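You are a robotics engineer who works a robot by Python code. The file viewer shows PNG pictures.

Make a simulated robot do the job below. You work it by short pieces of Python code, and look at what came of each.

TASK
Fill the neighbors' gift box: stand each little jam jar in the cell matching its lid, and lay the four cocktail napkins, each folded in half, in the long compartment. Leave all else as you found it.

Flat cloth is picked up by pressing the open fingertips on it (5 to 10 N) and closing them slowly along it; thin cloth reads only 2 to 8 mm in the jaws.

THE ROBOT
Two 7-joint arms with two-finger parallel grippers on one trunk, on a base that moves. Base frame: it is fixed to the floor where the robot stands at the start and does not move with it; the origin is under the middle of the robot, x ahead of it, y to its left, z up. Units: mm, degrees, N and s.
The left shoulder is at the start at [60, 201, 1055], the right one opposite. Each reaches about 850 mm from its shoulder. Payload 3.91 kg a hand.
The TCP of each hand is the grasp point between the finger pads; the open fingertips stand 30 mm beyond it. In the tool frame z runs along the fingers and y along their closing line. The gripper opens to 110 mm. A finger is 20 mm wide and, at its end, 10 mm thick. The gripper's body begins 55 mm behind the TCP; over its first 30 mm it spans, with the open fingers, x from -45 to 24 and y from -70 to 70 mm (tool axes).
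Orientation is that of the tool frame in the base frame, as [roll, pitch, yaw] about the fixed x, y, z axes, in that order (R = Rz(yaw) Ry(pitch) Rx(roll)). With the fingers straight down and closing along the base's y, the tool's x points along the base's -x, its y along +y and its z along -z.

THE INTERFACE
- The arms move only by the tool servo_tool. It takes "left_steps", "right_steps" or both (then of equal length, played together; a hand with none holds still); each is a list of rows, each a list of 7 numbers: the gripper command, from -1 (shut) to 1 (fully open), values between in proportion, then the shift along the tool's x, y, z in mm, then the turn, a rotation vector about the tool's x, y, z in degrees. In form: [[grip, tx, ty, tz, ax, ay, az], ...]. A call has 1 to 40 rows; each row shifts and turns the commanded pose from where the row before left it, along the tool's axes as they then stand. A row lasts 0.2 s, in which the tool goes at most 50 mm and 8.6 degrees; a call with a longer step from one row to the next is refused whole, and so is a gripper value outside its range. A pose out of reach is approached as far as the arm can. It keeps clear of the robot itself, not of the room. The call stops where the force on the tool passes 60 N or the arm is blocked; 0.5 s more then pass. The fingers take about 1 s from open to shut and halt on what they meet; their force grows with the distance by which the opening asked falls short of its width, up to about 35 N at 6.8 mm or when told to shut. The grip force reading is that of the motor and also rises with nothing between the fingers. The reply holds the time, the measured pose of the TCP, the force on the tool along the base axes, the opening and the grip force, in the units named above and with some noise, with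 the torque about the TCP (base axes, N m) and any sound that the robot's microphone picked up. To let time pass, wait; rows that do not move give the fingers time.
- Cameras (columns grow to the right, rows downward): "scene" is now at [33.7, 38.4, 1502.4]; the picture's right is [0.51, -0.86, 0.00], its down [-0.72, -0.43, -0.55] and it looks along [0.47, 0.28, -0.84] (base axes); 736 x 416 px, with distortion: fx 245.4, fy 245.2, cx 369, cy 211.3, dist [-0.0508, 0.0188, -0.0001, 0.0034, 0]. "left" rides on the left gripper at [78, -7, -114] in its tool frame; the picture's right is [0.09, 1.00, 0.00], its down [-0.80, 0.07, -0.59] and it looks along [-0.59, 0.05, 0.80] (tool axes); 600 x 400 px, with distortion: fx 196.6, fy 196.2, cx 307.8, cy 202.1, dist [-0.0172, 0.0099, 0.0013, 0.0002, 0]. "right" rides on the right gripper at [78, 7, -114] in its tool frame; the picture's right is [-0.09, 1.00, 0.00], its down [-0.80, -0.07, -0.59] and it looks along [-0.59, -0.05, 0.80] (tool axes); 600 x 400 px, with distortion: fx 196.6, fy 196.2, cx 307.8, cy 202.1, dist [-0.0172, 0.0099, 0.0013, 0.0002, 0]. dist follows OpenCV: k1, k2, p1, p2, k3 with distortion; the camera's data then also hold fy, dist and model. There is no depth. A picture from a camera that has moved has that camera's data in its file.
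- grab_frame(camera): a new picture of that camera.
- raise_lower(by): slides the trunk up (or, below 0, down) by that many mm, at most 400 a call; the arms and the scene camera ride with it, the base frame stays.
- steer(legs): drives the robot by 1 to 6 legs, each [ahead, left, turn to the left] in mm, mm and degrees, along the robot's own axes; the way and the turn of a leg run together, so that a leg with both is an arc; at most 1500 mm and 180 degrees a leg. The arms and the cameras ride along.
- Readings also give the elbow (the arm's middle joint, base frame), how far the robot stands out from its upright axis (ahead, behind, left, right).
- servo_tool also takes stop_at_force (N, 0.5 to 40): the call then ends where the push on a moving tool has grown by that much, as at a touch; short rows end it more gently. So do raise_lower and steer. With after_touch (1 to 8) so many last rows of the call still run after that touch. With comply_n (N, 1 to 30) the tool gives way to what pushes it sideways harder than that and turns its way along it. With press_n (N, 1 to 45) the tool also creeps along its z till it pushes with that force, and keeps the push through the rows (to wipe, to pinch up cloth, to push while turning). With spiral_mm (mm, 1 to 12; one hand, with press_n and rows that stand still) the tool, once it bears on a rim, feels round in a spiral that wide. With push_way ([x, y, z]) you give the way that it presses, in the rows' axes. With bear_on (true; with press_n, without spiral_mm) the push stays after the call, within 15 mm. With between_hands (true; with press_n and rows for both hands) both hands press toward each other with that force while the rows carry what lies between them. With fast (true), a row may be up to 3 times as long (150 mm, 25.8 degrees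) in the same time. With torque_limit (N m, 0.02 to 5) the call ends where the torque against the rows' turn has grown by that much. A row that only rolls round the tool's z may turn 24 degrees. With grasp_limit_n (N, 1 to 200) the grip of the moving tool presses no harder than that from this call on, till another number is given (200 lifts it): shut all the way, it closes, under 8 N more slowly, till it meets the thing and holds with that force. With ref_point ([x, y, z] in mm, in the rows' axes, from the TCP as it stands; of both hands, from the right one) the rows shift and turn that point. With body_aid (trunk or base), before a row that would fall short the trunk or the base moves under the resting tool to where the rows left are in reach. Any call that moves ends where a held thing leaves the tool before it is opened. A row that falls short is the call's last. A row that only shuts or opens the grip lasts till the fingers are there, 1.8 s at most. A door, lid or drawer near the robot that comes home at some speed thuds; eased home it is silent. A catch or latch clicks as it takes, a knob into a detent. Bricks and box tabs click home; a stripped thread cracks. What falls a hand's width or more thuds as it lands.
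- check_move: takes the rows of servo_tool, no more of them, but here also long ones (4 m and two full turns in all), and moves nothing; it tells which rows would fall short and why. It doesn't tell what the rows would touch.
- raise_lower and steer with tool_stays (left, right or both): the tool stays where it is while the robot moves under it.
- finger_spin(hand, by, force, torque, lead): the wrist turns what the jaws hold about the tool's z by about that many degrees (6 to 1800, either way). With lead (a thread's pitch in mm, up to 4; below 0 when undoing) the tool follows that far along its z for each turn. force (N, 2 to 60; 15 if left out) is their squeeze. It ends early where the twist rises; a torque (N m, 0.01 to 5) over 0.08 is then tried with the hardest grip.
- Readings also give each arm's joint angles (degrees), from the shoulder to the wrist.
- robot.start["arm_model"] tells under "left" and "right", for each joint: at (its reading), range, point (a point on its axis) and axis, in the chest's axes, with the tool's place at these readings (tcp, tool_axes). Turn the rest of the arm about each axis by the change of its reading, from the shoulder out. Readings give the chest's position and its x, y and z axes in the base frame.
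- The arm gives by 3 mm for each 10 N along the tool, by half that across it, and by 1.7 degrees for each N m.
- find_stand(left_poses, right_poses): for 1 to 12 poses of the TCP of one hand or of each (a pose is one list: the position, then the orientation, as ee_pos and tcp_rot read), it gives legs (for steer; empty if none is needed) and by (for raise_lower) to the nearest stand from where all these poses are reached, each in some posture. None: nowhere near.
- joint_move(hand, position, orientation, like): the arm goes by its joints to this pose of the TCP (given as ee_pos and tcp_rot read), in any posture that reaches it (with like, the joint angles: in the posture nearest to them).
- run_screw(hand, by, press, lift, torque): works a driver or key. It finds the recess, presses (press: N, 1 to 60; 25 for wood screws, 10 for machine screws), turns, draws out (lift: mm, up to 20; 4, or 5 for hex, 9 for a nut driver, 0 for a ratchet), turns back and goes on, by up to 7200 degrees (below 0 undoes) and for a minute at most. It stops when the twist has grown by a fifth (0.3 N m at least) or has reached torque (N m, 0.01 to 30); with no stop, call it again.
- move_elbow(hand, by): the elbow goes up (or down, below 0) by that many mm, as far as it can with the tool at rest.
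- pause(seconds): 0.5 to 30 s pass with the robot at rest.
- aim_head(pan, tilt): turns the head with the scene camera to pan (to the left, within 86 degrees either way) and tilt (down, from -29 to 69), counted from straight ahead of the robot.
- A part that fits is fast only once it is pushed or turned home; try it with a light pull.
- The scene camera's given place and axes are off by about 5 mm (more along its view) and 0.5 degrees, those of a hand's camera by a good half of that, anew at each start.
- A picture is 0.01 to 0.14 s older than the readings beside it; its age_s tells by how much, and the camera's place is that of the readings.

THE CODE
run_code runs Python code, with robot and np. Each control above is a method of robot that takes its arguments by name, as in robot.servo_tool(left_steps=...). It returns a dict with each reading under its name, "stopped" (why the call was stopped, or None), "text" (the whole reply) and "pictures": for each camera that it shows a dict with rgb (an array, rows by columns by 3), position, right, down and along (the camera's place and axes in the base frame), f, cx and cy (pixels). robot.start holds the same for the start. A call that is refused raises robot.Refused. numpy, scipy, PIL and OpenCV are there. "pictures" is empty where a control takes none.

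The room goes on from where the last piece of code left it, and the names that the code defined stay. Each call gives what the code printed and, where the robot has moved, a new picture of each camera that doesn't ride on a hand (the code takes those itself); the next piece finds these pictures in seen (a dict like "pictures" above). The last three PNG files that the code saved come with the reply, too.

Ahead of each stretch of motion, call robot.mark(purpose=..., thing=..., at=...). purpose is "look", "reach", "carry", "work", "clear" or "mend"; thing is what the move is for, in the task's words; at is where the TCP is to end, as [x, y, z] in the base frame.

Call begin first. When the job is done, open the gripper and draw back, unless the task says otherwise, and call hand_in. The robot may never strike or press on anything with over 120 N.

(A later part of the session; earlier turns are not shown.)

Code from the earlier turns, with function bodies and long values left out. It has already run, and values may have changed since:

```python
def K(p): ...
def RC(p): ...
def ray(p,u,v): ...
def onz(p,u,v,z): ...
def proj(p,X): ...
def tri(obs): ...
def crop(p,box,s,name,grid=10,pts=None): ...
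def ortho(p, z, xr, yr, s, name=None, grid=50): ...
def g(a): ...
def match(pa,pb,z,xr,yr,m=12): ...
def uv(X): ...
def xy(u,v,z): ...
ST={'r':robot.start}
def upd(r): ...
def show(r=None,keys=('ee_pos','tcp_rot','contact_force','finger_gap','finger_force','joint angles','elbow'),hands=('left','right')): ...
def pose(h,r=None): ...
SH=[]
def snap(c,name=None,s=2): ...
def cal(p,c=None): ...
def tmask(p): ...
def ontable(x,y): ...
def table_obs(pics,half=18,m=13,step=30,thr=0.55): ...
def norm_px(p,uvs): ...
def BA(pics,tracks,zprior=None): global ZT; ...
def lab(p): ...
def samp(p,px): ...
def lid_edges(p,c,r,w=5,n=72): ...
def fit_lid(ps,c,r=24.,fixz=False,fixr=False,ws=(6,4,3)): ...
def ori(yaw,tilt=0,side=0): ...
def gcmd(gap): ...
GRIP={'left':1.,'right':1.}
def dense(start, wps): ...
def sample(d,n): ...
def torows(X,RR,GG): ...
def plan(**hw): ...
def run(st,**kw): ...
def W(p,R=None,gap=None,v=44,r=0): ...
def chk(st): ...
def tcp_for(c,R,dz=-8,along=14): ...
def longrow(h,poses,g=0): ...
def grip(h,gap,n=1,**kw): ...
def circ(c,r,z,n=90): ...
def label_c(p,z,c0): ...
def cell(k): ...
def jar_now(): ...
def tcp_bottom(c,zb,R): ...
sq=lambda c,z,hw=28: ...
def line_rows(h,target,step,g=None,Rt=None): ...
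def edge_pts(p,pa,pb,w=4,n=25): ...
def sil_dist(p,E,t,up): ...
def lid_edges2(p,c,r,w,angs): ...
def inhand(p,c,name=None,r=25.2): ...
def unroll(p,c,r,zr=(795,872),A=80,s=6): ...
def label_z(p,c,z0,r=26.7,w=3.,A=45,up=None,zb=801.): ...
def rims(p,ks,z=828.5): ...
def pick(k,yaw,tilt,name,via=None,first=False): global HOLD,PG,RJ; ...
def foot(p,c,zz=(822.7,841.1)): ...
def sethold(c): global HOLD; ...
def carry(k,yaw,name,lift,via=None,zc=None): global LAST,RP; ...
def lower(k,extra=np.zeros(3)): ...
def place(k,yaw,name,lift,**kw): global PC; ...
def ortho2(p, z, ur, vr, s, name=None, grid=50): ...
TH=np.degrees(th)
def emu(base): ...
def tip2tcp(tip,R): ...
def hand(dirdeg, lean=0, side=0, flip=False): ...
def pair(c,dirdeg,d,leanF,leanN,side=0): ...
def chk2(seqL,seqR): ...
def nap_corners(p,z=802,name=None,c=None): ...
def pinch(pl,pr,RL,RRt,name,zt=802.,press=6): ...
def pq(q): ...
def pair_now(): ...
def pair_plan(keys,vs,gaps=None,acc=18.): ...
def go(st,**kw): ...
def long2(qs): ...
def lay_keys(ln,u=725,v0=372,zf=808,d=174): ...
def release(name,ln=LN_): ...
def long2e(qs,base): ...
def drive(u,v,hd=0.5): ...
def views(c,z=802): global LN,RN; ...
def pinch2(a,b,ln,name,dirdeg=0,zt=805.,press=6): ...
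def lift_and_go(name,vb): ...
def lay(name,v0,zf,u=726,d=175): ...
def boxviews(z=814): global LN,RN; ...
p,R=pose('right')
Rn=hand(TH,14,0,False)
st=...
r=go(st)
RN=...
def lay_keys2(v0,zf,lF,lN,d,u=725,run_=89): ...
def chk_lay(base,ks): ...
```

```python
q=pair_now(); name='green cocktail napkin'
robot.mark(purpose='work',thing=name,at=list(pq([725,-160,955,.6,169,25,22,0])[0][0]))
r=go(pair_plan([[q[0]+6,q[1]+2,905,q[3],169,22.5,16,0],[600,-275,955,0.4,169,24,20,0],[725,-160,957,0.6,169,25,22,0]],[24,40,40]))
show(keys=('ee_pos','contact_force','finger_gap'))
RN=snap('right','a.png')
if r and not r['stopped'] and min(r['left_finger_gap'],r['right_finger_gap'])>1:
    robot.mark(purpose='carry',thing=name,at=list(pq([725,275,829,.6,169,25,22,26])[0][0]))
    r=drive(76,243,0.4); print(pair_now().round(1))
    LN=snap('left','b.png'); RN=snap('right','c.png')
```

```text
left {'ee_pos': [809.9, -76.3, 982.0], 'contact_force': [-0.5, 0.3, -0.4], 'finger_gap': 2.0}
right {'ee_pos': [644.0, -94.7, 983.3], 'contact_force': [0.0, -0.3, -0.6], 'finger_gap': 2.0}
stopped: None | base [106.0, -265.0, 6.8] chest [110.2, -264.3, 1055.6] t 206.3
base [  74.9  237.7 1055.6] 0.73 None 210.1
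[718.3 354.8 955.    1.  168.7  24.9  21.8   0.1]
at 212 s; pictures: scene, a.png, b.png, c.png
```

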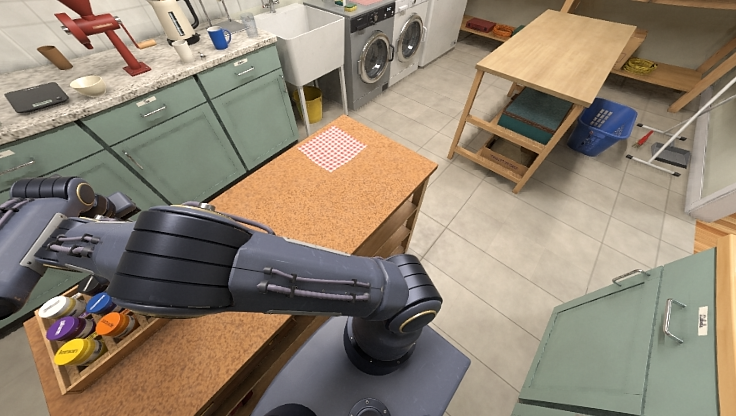

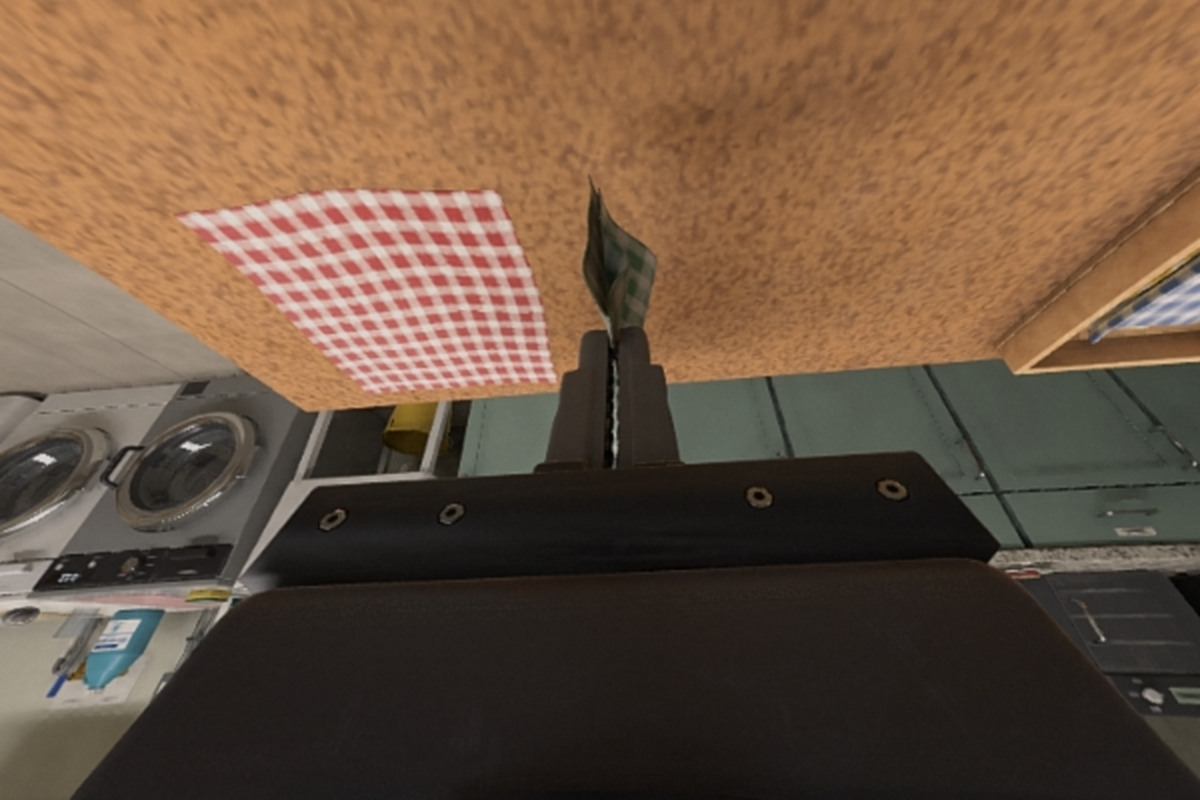

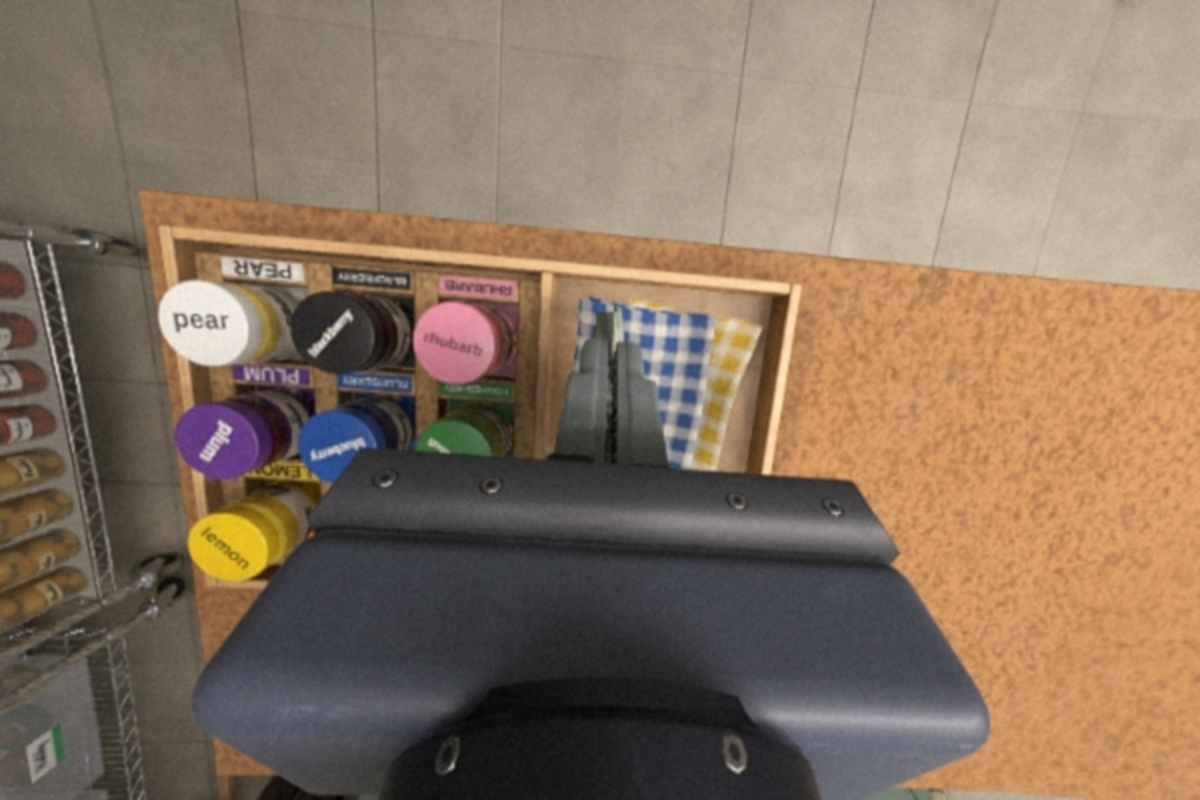

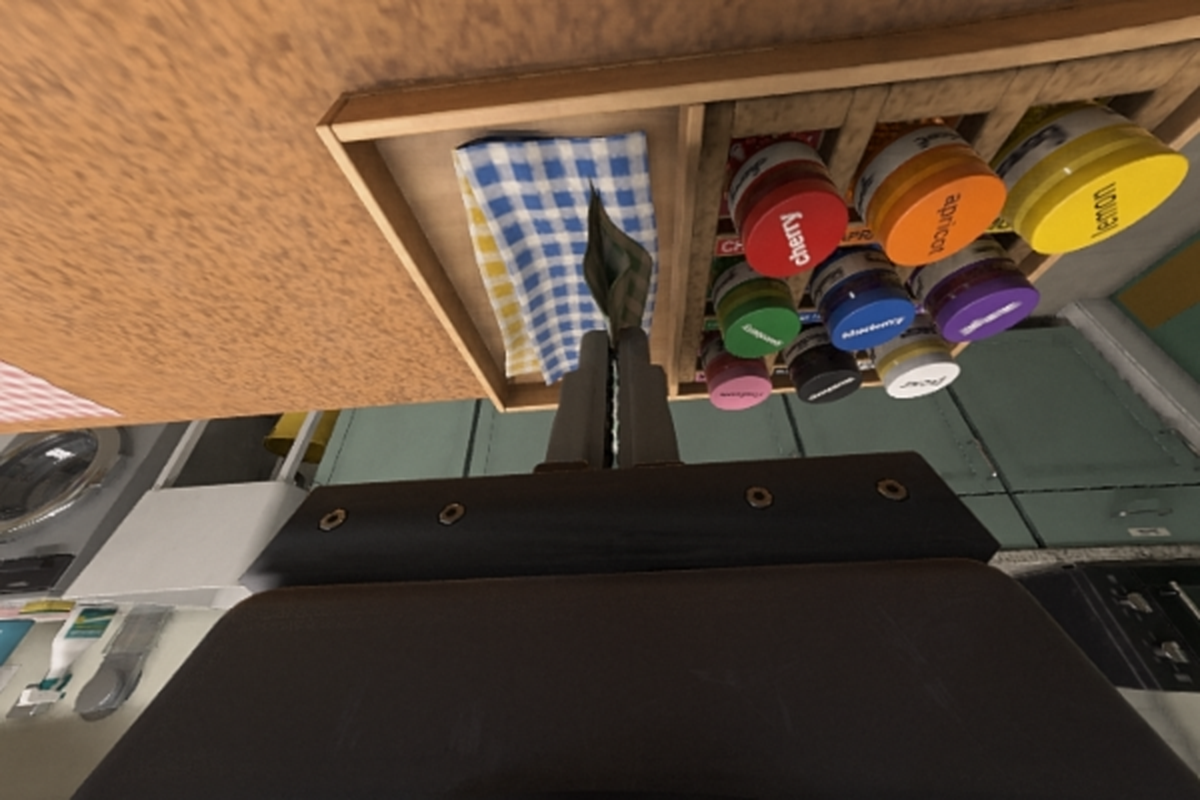

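```python
ks=lay_keys2(365,815,25,22,169,u=725)
r=go(pair_plan(ks,[22,16,18,18,14])); show(keys=('contact_force','finger_gap')); print(pair_now().round(1))
LN=snap('left','a.png'); RN=snap('right','b.png')
```

```text
left {'contact_force': [-0.4, 0.5, 0.4], 'finger_gap': 2.0}
right {'contact_force': [0.4, -0.2, -0.3], 'finger_gap': 2.0}
stopped: None | base [45.2, 242.4, 6.7] chest [49.8, 243.1, 1056.4] t 215.2
[725.  276.  829.1   0.6 169.   25.1  21.8  26. ]
at 215 s; pictures: scene, a.png, b.png
```

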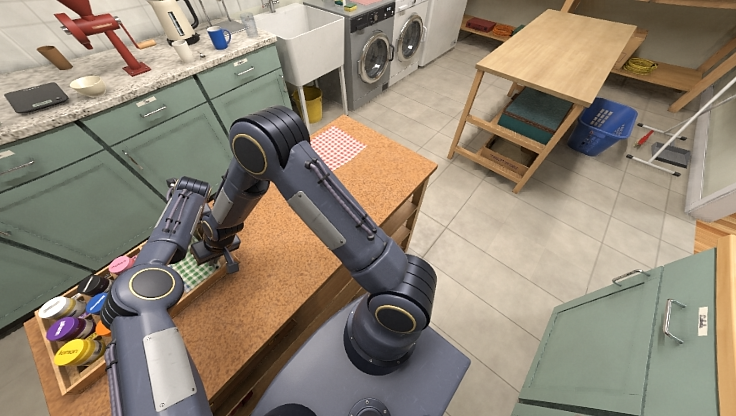

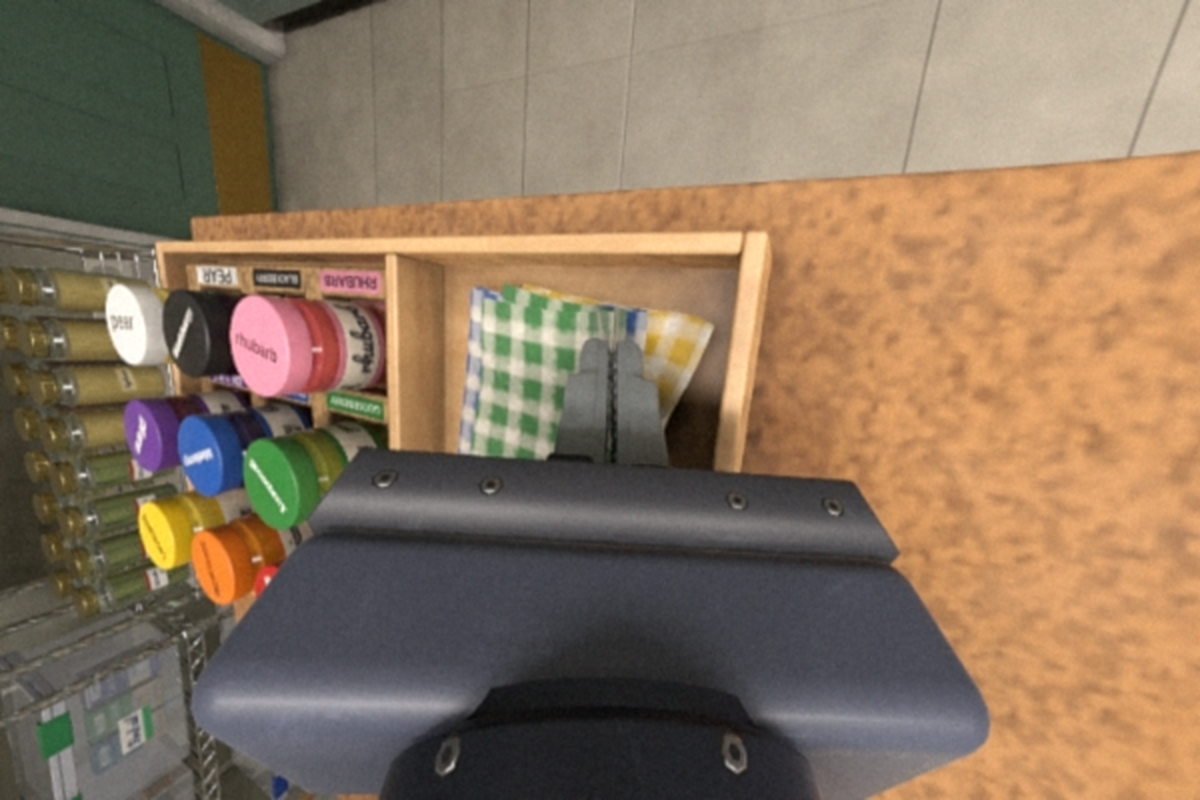

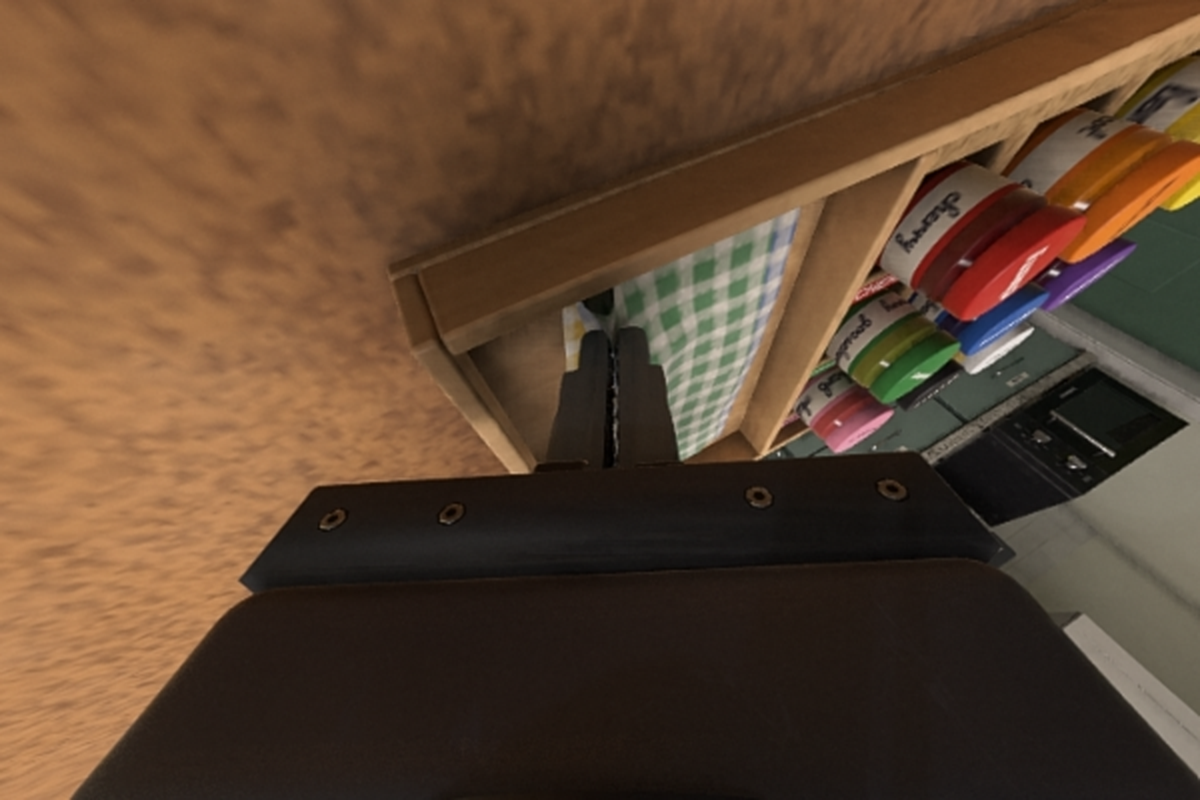

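```python
def release2(name,stroke=16):
    q=pair_now(); lF,lN,d=q[5],q[6],q[4]
    robot.mark(purpose='clear',thing=name,at=list(pq([q[0]-10,q[1]-36,q[2]+92,2,176,28,28,8])[0][0]))
    run({h+'_steps':[[gcmd(16),0,0,0,0,0,0]] for h in('left','right')})
    return go(pair_plan([[q[0],q[1]-stroke,q[2]+4,.6,d,lF,lN,26],[q[0]-2,q[1]-stroke-12,q[2]+30,.6,d+2,lF+1,lN+2,24],[q[0]-10,q[1]-36,q[2]+92,2,176,28,28,8]],[9,14,30],gaps=[16,18,44]))
release2(name); show(keys=('ee_pos','contact_force','finger_gap')); print(pair_now().round(1)); boxviews(818)
for vb in (-330,-350):
  for lF,lN in ((28,28),(28,20),(26,18)):
    print(vb,lF,lN,[long2e([[725,-340,910,0,d,28,28,0],[763+du,-344,850,0,d,lF,lN,0],[763+du,-344,803,0,d,lF,lN,0],[752,-340,895,0,d,lF,lN,0],[726,vb+120,955,0,d,lF,lN+3,0]],(83,vb,0.4))[:110] for d,du in((174,8),(155,0))])
```

```text
left {'ee_pos': [758.9, 320.3, 947.3], 'contact_force': [-0.4, 0.1, -0.3], 'finger_gap': 45.1}
right {'ee_pos': [585.3, 295.6, 947.4], 'contact_force': [0.2, -0.1, -0.8], 'finger_gap': 42.5}
stopped: None | base [45.2, 242.4, 6.7] chest [49.5, 243.3, 1056.4] t 218.8
[714.8 239.5 921.1   1.9 175.3  27.9  27.9   8.1]
-330 28 28 ['left hand would fall short: row 2, 3, 4 (row 2: the arm would meet the other arm; short by 20.0 mm and 0.0 deg', 'every row is in reach']
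-330 28 20 ['left hand would fall short: row 2, 3 (row 2: the arm would meet the other arm; short by 30.0 mm and 0.0 degree', 'left hand would fall short: row 2 (row 2: the arm would meet the other arm; short by 25.0 mm and 0.0 degrees; ']
-330 26 18 ['left hand would fall short: row 2, 3 (row 2: the arm would meet the other arm; short by 42.0 mm and 1.0 degree', 'left hand would fall short: row 2 (row 2: the arm would meet the other arm; short by 47.0 mm and 1.0 degrees; ']
-350 28 28 ['left hand would fall short: row 2 (row 2: the arm would meet the other arm; short by 11.0 mm and 0.0 degrees; ', 'every row is in reach']
-350 28 20 ['left hand would fall short: row 2 (row 2: the arm would meet the other arm; short by 30.0 mm and 0.0 degrees; ', 'left hand would fall short: row 2 (row 2: the arm would meet the other arm; short by 41.0 mm and 0.0 degrees; ']
-350 26 18 ['left hand would fall short: row 2, 3 (row 2: the arm would meet the other arm; short by 44.0 mm and 1.0 degree', 'left hand would fall short: row 2 (row 2: the arm would meet the other arm; short by 25.0 mm and 1.0 degrees; ']
at 219 s; pictures: scene, a.png, b.png, c.png
```

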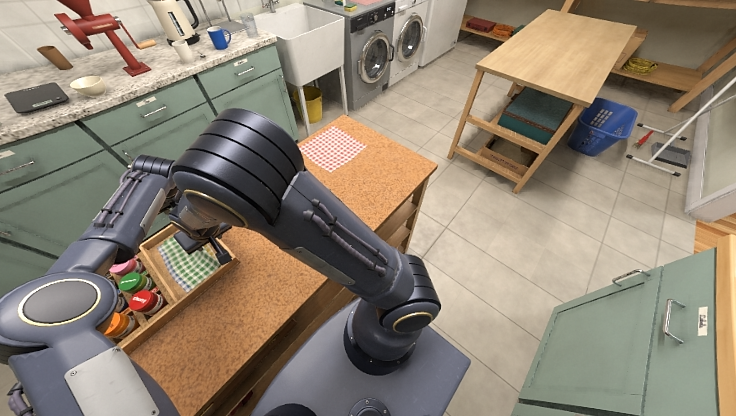

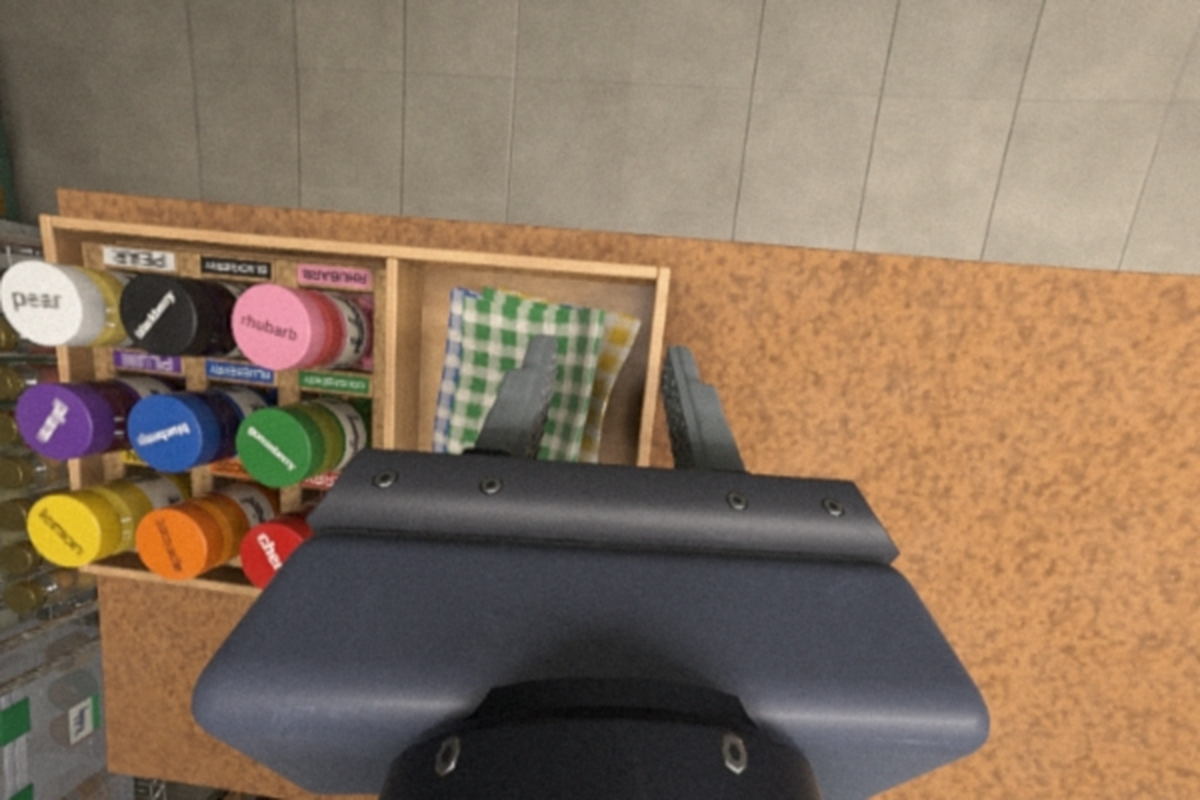

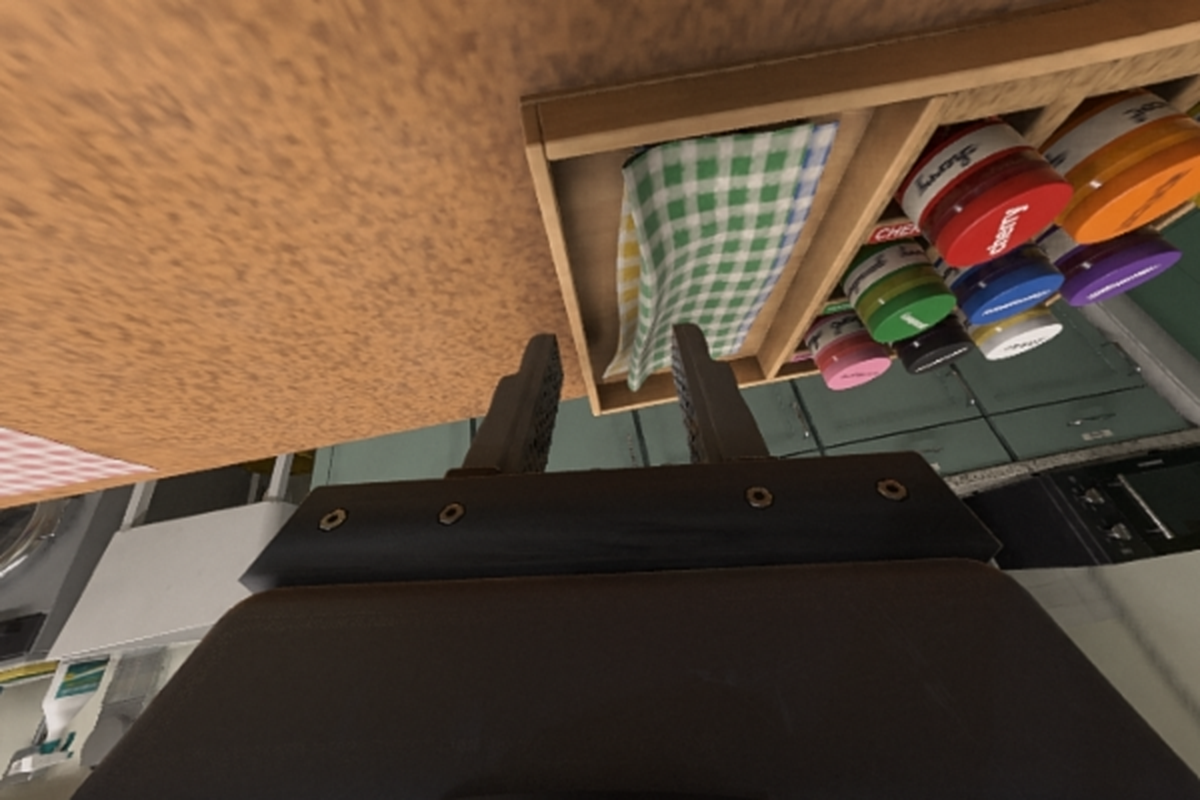

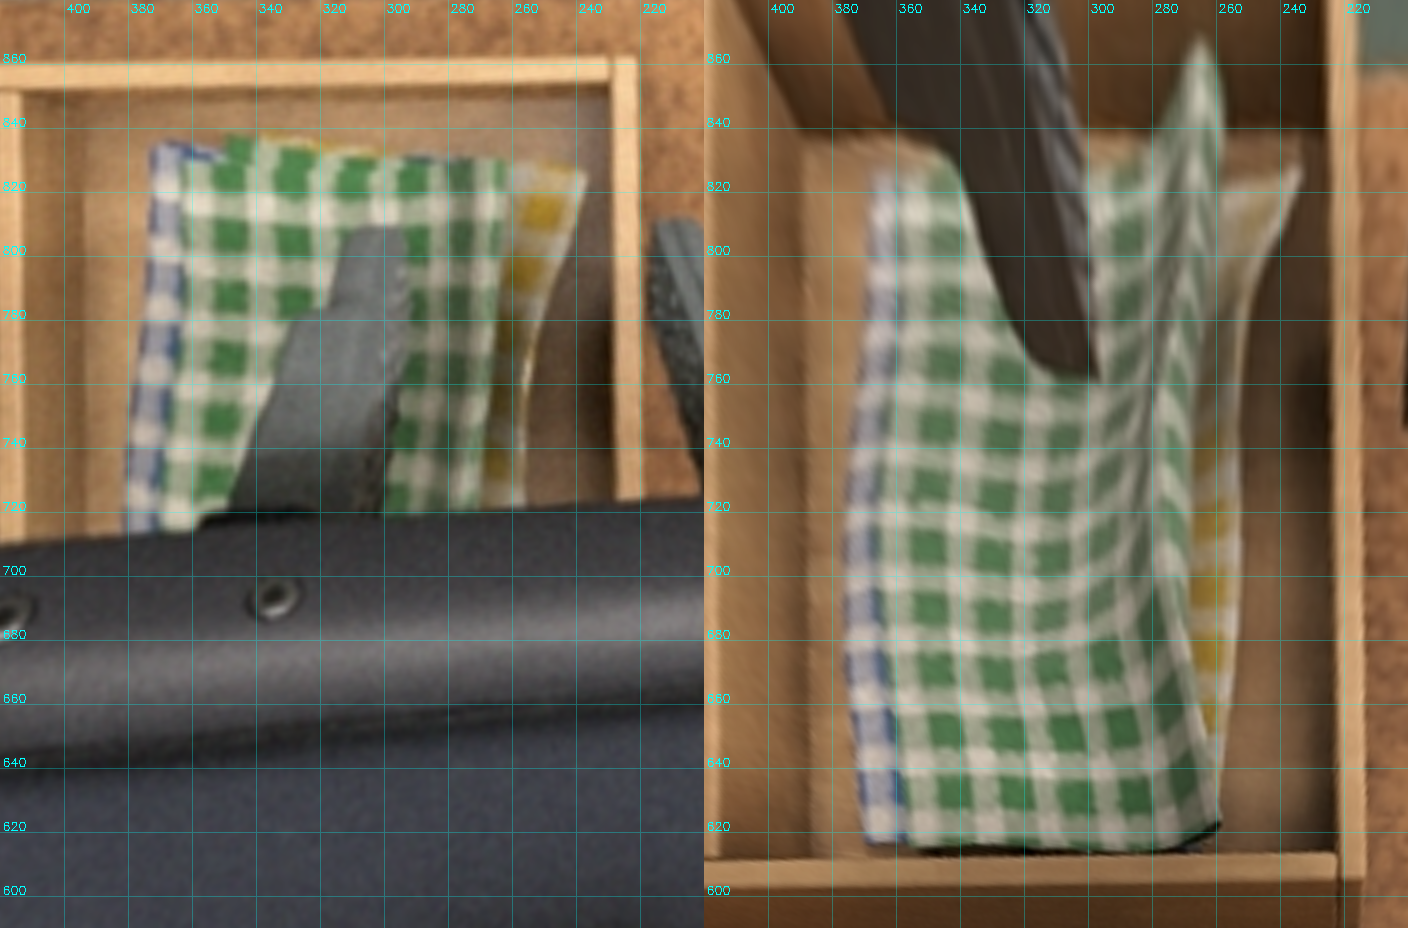

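```python
for vb in (-345,-370):
  for lF,lN in ((28,28),(30,30),(32,32)):
    print(vb,lF,lN,[long2e([[725,-340,910,0,d,28,28,0],[763+du,-344,850,0,d,lF,lN,0],[763+du,-344,803,0,d,lF,lN,0],[750,-340,895,0,d,lF,lN,0],[726,vb+120,955,0,d,lF,lN,0]],(82,vb,0.4))[:60] for d,du in((174,0),(174,8),(150,0))])
pg=SH[[i for i,p in enumerate(SH) if p['cam']=='scene'][-1]]
nap_corners(pg,802,'a.png',(763,-344));
```

```text
-345 28 28 ['left hand would fall short: row 2, 3 (row 2: the arm would m', 'left hand would fall short: row 2, 3 (row 2: the arm would m', 'left hand would fall short: row 2 (row 2: the arm would meet']
-345 30 30 ['every row is in reach', 'left hand would fall short: row 2, 3 (row 2: the arm would m', 'every row is in reach']
-345 32 32 ['every row is in reach', 'every row is in reach', 'every row is in reach']
-370 28 28 ['left hand would fall short: row 2, 3 (row 2: the arm would m', 'left hand would fall short: row 2, 3 (row 2: the arm would m', 'left hand would fall short: row 2, 3 (row 2: the arm would m']
-370 30 30 ['every row is in reach', 'left hand would fall short: row 2, 3 (row 2: the arm would m', 'every row is in reach']
-370 32 32 ['every row is in reach', 'every row is in reach', 'every row is in reach']
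at 219 s; pictures: scene, a.png
```

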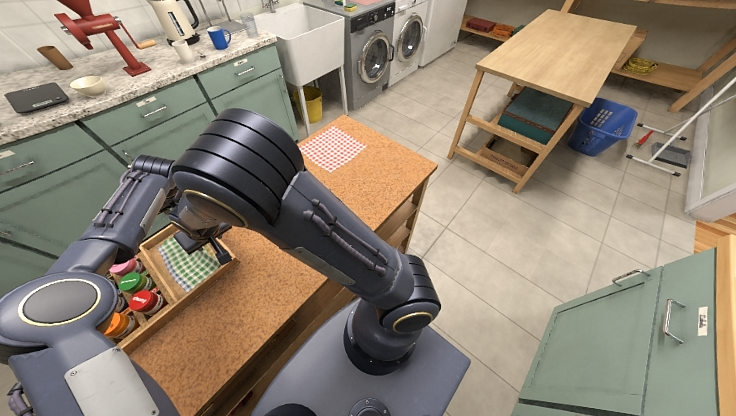

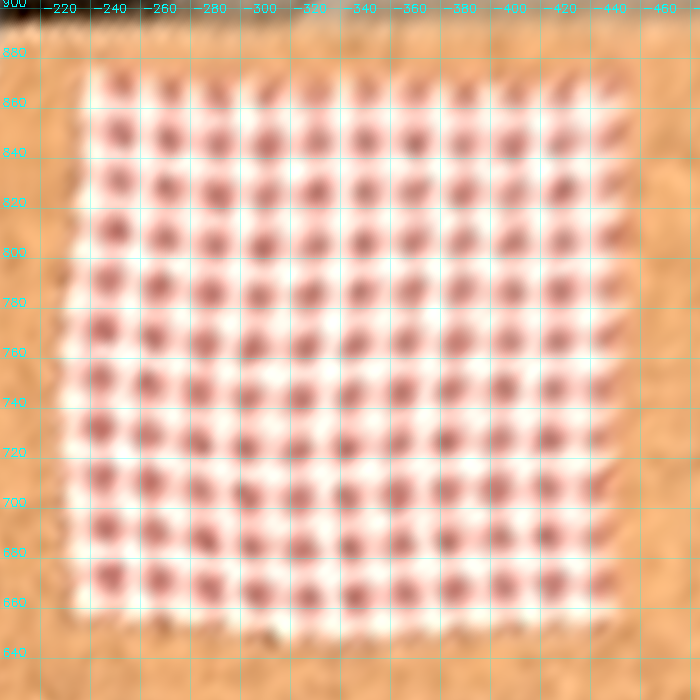

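```python
name='red cocktail napkin'; LR_=30
robot.mark(purpose='reach',thing=name,at=list(pq([761,-343,807,0,174,LR_,LR_,0])[0][0]))
r=drive(83,-356,0.6); print(pair_now().round(1))
if not r['stopped']:
    go(pair_plan([[760,-343,850,0,174,LR_,LR_,0]],[36])); show()
    views((761,-343))
```

```text
base [  83.3 -345.7 1056.4] 0.75 None 222.2
[ 723.1 -342.3  921.2    2.2  175.3   28.    28.     8. ]
left {'ee_pos': [864.2, -253.9, 876.7], 'tcp_rot': [-179.9, -30.0, 6.2], 'contact_force': [-0.5, 0.0, -0.5], 'finger_gap': 45.1, 'finger_force': 0.0, 'joint angles': [-10.1, 82.8, 31.4, 33.6, -71.2, 54.5, -139.5], 'elbow': [485.0, -130.0, 1116.0]}
right {'ee_pos': [690.6, -272.1, 876.2], 'tcp_rot': [179.6, 30.1, -174.2], 'contact_force': [0.4, -0.3, -0.8], 'finger_gap': 42.5, 'finger_force': 0.1, 'joint angles': [-50.1, 63.7, -39.3, 90.9, 9.0, 15.2, 22.4], 'elbow': [373.0, -340.0, 1277.0]}
stopped: None | base [116.4, -333.7, 6.6] chest [119.6, -335.3, 1056.4] t 224.2
[ 832.6 -343.7  876.7] [ 658.  -343.5  876.2]
at 224 s; pictures: scene, a.png
```

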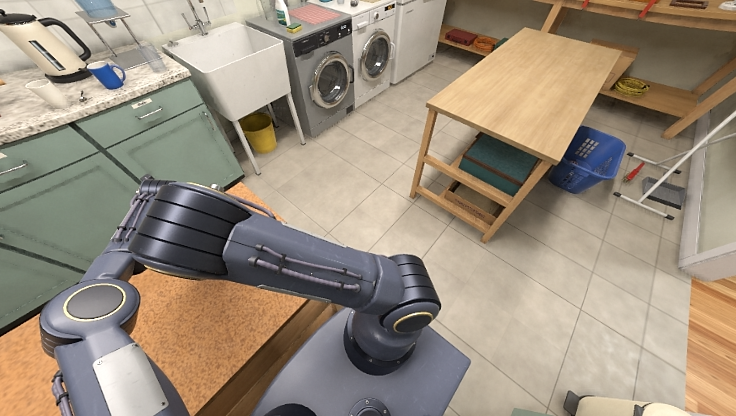

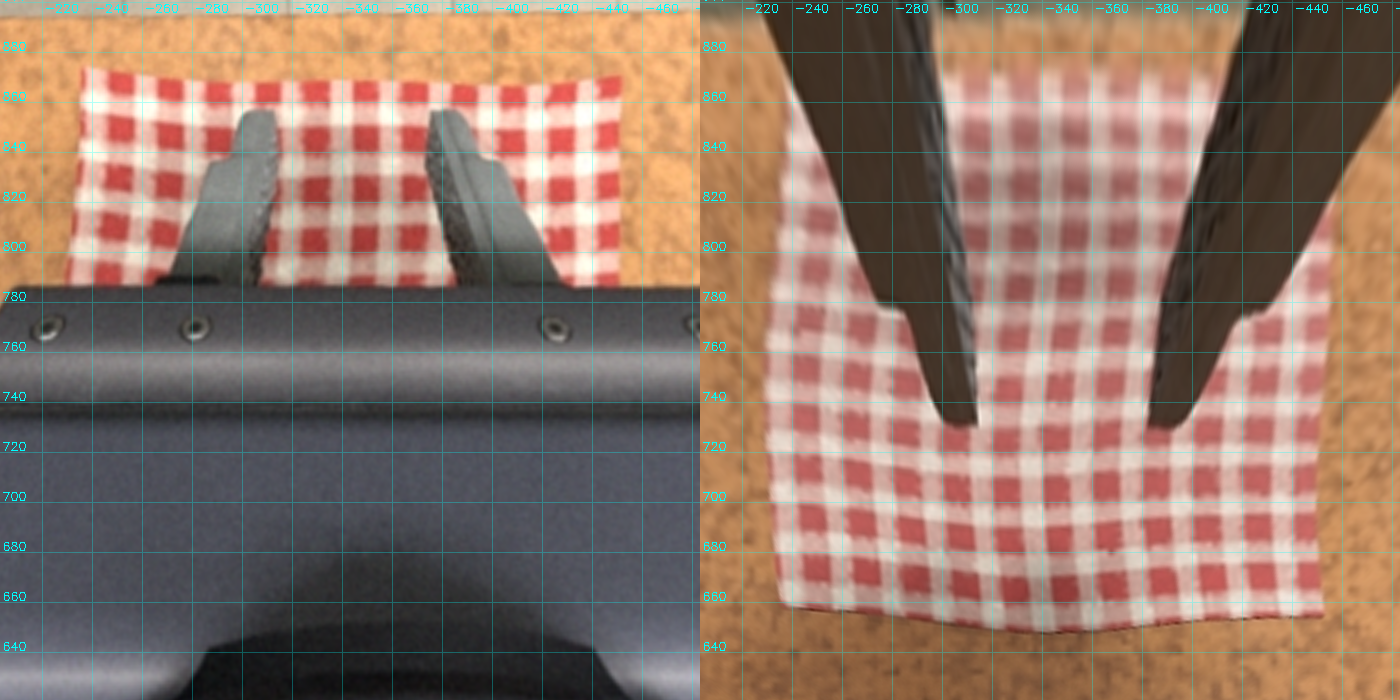

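```python
def pinch3(a,b,ln,name,zt=805.3):
    RL=hand(TH,ln,0,True); RRt=hand(TH,ln,0,False)
    A=tip2tcp(xy(a[0],a[1],zt+2.5),RL); B=tip2tcp(xy(b[0],b[1],zt+2.5),RRt)
    robot.mark(purpose='reach',thing=name,at=list(A-[0,0,3]))
    if go(plan(left=[W(A,RL,45,v=20)],right=[W(B,RRt,45.5,v=20)])) is None: return
    print(pair_now().round(1),ST['r']['left_contact_force'],ST['r']['right_contact_force'])
    robot.mark(purpose='work',thing=name,at=list(A-[0,0,3]))
    tail=[[gcmd(x),0,0,0,0,0,0] for x in (41,37,33,29,25,20,15,10,5,0,0)]
    r=run({h+'_steps':[[GRIP[h],0,0,0,0,0,0]]*5+tail for h in('left','right')},press_n=8); show(keys=('ee_pos','contact_force','finger_gap','finger_force')); print(pair_now().round(1))
pinch3((847.5,-343),(674,-342.8),LR_,name)
LN=snap('left','a.png'); RN=snap('right','b.png')
```

```text
[ 760.4 -343.1  807.    -0.2  173.8   30.    30.    -0.1] [-0.7, -0.3, 0.1] [0.0, 0.1, -0.6]
left {'ee_pos': [867.9, -253.1, 831.4], 'contact_force': [-2.3, 0.4, 8.3], 'finger_gap': 2.0, 'finger_force': 34.9}
right {'ee_pos': [694.4, -270.1, 832.1], 'contact_force': [-0.3, 0.3, 8.4], 'finger_gap': 2.6, 'finger_force': 3.8}
stopped: None | base [116.4, -333.7, 6.6] chest [118.1, -335.3, 1056.5] t 234.0
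[ 764.3 -342.6  805.8   -0.5  174.2   30.1   30.4    0.3]
at 234 s; pictures: scene, a.png, b.png
```

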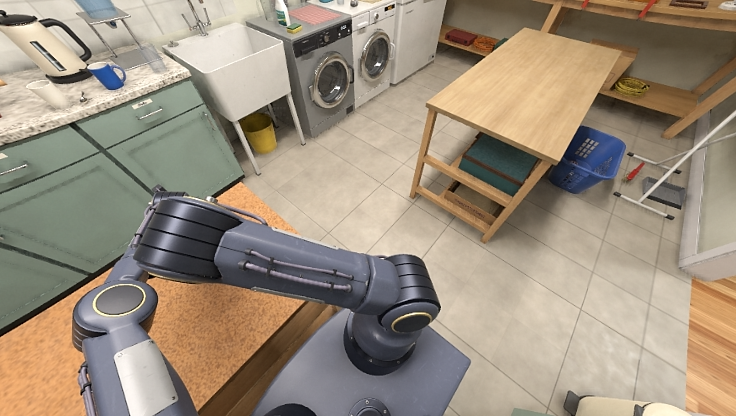

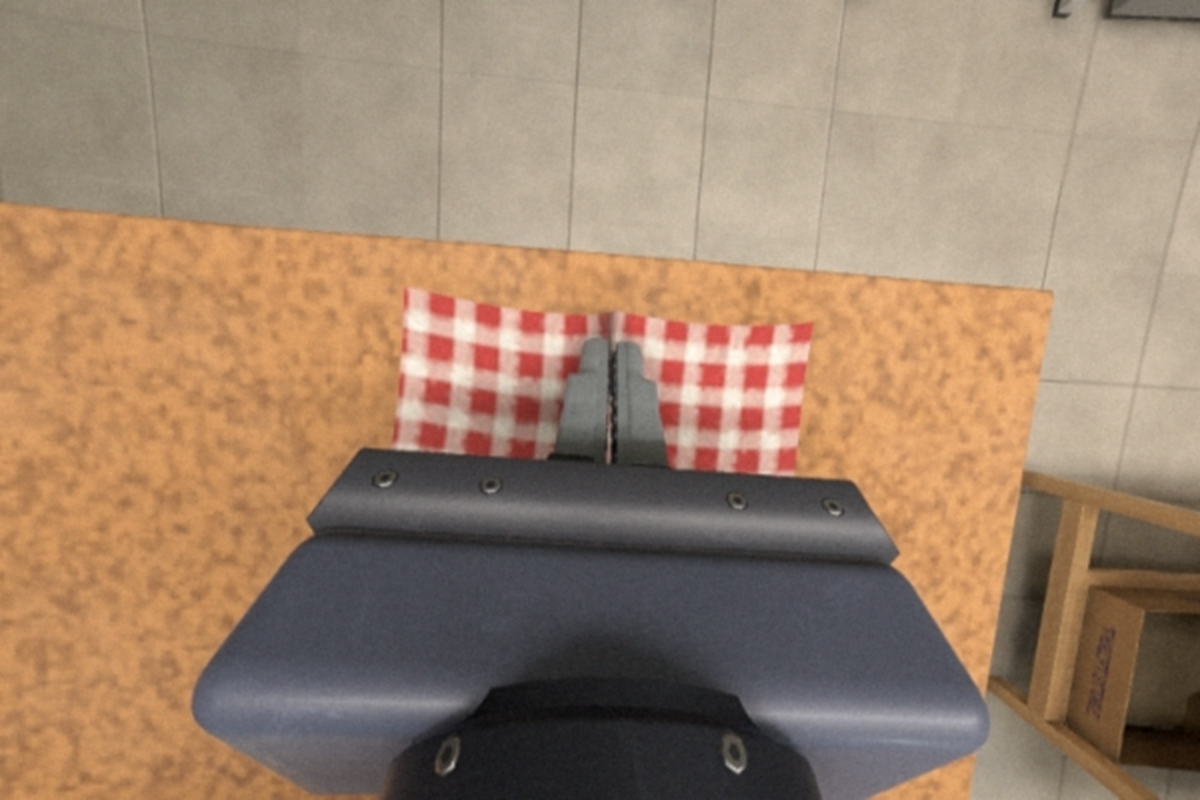

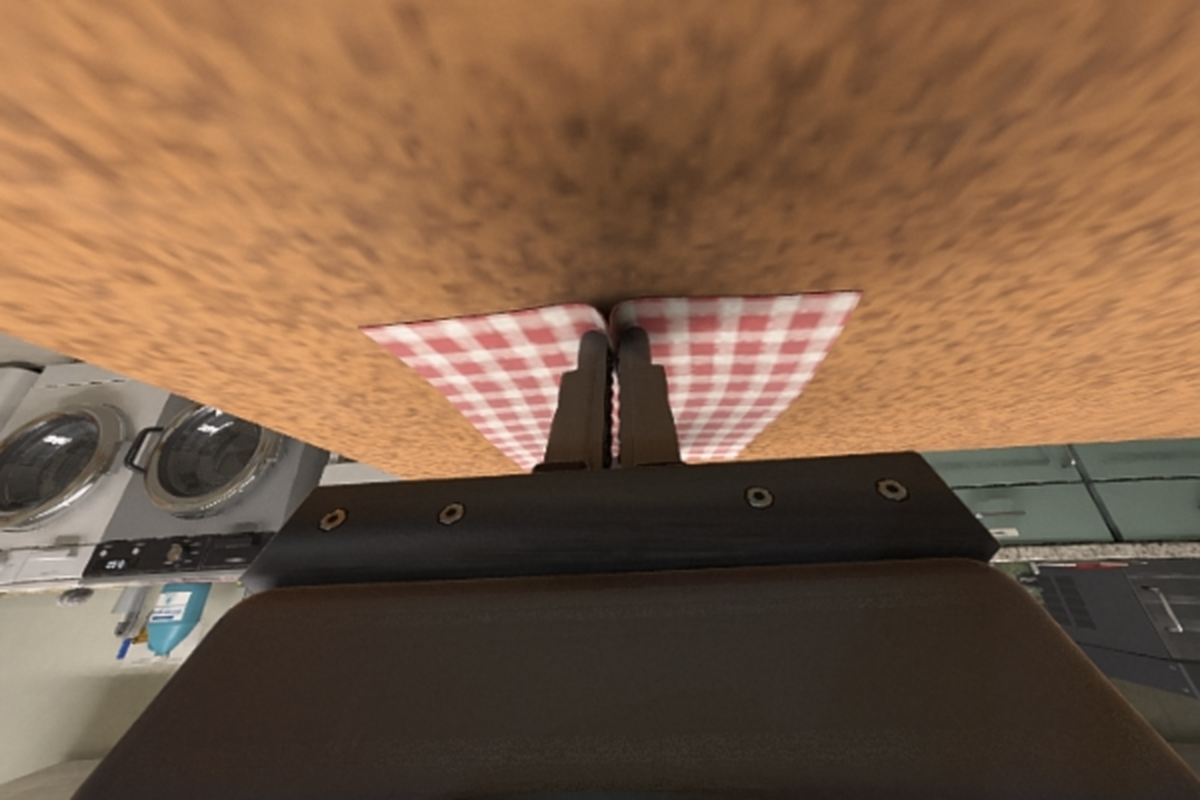

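```python
r=run({'right_steps':[[-1,0,0,0,0,0,0]]}); show(keys=('finger_gap','finger_force'))
if r['right_finger_force']>20 and r['right_finger_gap']>1:
    q=pair_now(); robot.mark(purpose='work',thing=name,at=list(pq([726,-226,957,.6,173,LR_,LR_,0])[0][0]))
    r=go(pair_plan([[q[0]-12,q[1]+2,895,q[3],173,LR_,LR_,0],[728,-230,958,0.6,173,LR_,LR_,0]],[24,36]))
    show(keys=('ee_pos','contact_force','finger_gap'))
    if r and not r['stopped'] and min(r['left_finger_gap'],r['right_finger_gap'])>1:
        robot.mark(purpose='carry',thing=name,at=list(pq([726,275,829,.6,173,LR_,LR_,26])[0][0]))
        r=drive(76,245,0.6); print(pair_now().round(1))
        LN=snap('left','b.png'); RN=snap('right','c.png')
```

```text
left {'finger_gap': 2.0, 'finger_force': 35.0}
right {'finger_gap': 2.6, 'finger_force': 3.7}
stopped: None | base [116.4, -333.7, 6.6] chest [118.1, -335.3, 1056.5] t 234.3
at 234 s; pictures: scene
```

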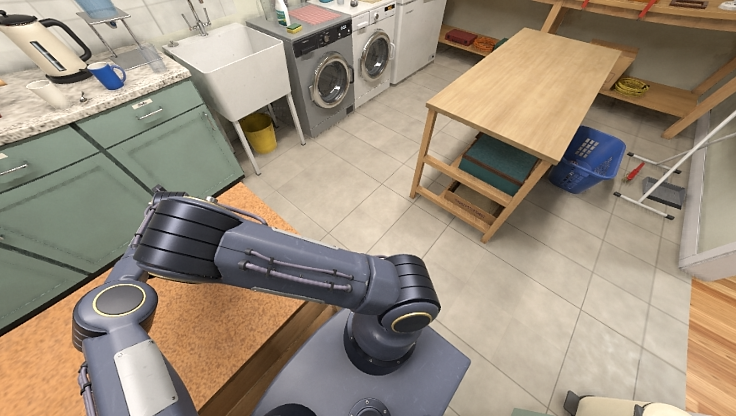

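```python
r=run({'right_steps':[[-1,0,0,0,0,0,0]]*2},grasp_limit_n=25); show(keys=('contact_force','finger_gap','finger_force'))
RN=snap('right','a.png')
```

```text
left {'contact_force': [-3.0, 0.9, 8.8], 'finger_gap': 2.0, 'finger_force': 35.3}
right {'contact_force': [-0.6, 0.0, 8.8], 'finger_gap': 2.2, 'finger_force': 18.8}
stopped: None | base [116.4, -333.7, 6.6] chest [118.1, -335.4, 1056.5] t 235.3
at 235 s; pictures: scene, a.png
```

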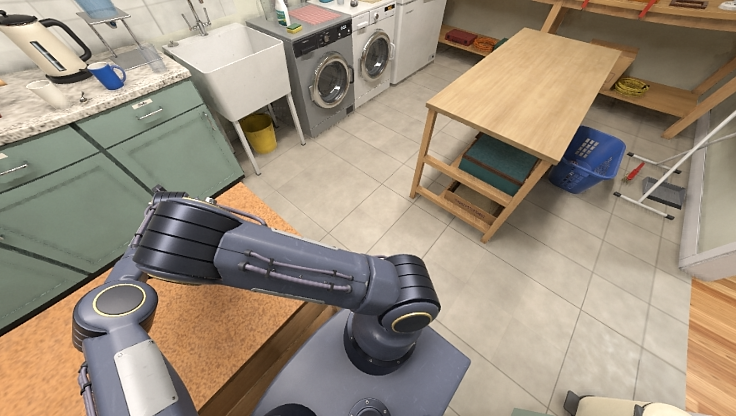

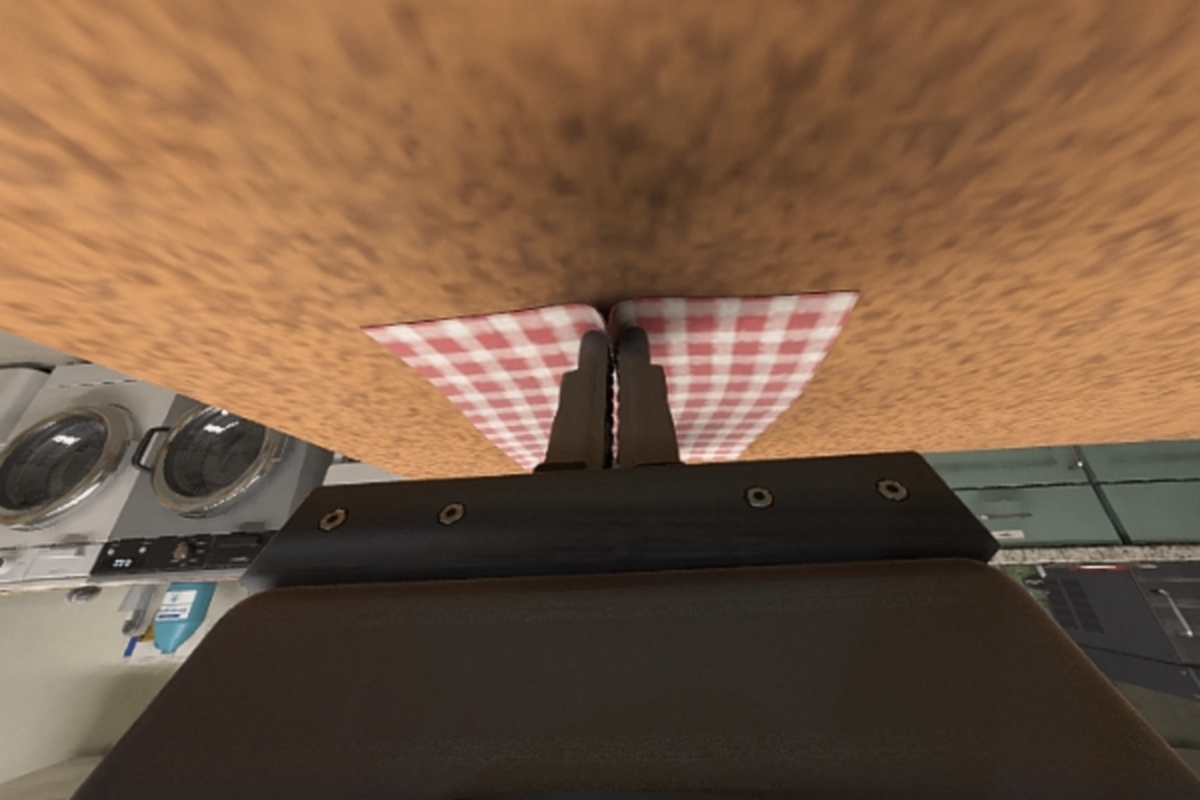

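```python
q=pair_now(); robot.mark(purpose='work',thing=name,at=list(pq([726,-226,957,.6,173,LR_,LR_,0])[0][0]))
r=go(pair_plan([[q[0]-12,q[1]+2,895,q[3],173,LR_,LR_,0],[730,-230,959,0.6,173,LR_,LR_,0]],[24,36]))
show(keys=('ee_pos','contact_force','finger_gap','finger_force'))
if r and not r['stopped'] and min(r['left_finger_gap'],r['right_finger_gap'])>1:
    robot.mark(purpose='carry',thing=name,at=list(pq([726,275,829,.6,173,LR_,LR_,26])[0][0]))
    r=drive(76,245,0.6); print(pair_now().round(1))
    LN=snap('left','b.png'); RN=snap('right','c.png')
```

```text
left {'ee_pos': [821.1, -144.4, 980.2], 'contact_force': [-0.4, -0.1, 0.0], 'finger_gap': 2.0, 'finger_force': 35.0}
right {'ee_pos': [650.3, -164.5, 979.8], 'contact_force': [0.2, 0.0, -0.9], 'finger_gap': 2.2, 'finger_force': 18.8}
stopped: None | base [116.4, -333.7, 6.6] chest [119.2, -334.7, 1056.2] t 238.3
base [  75.   232.9 1056.2] 0.91 None 242.2
[722.1 349.4 954.    1.1 172.2  30.1  29.6  -0.4]
at 244 s; pictures: scene, b.png, c.png
```

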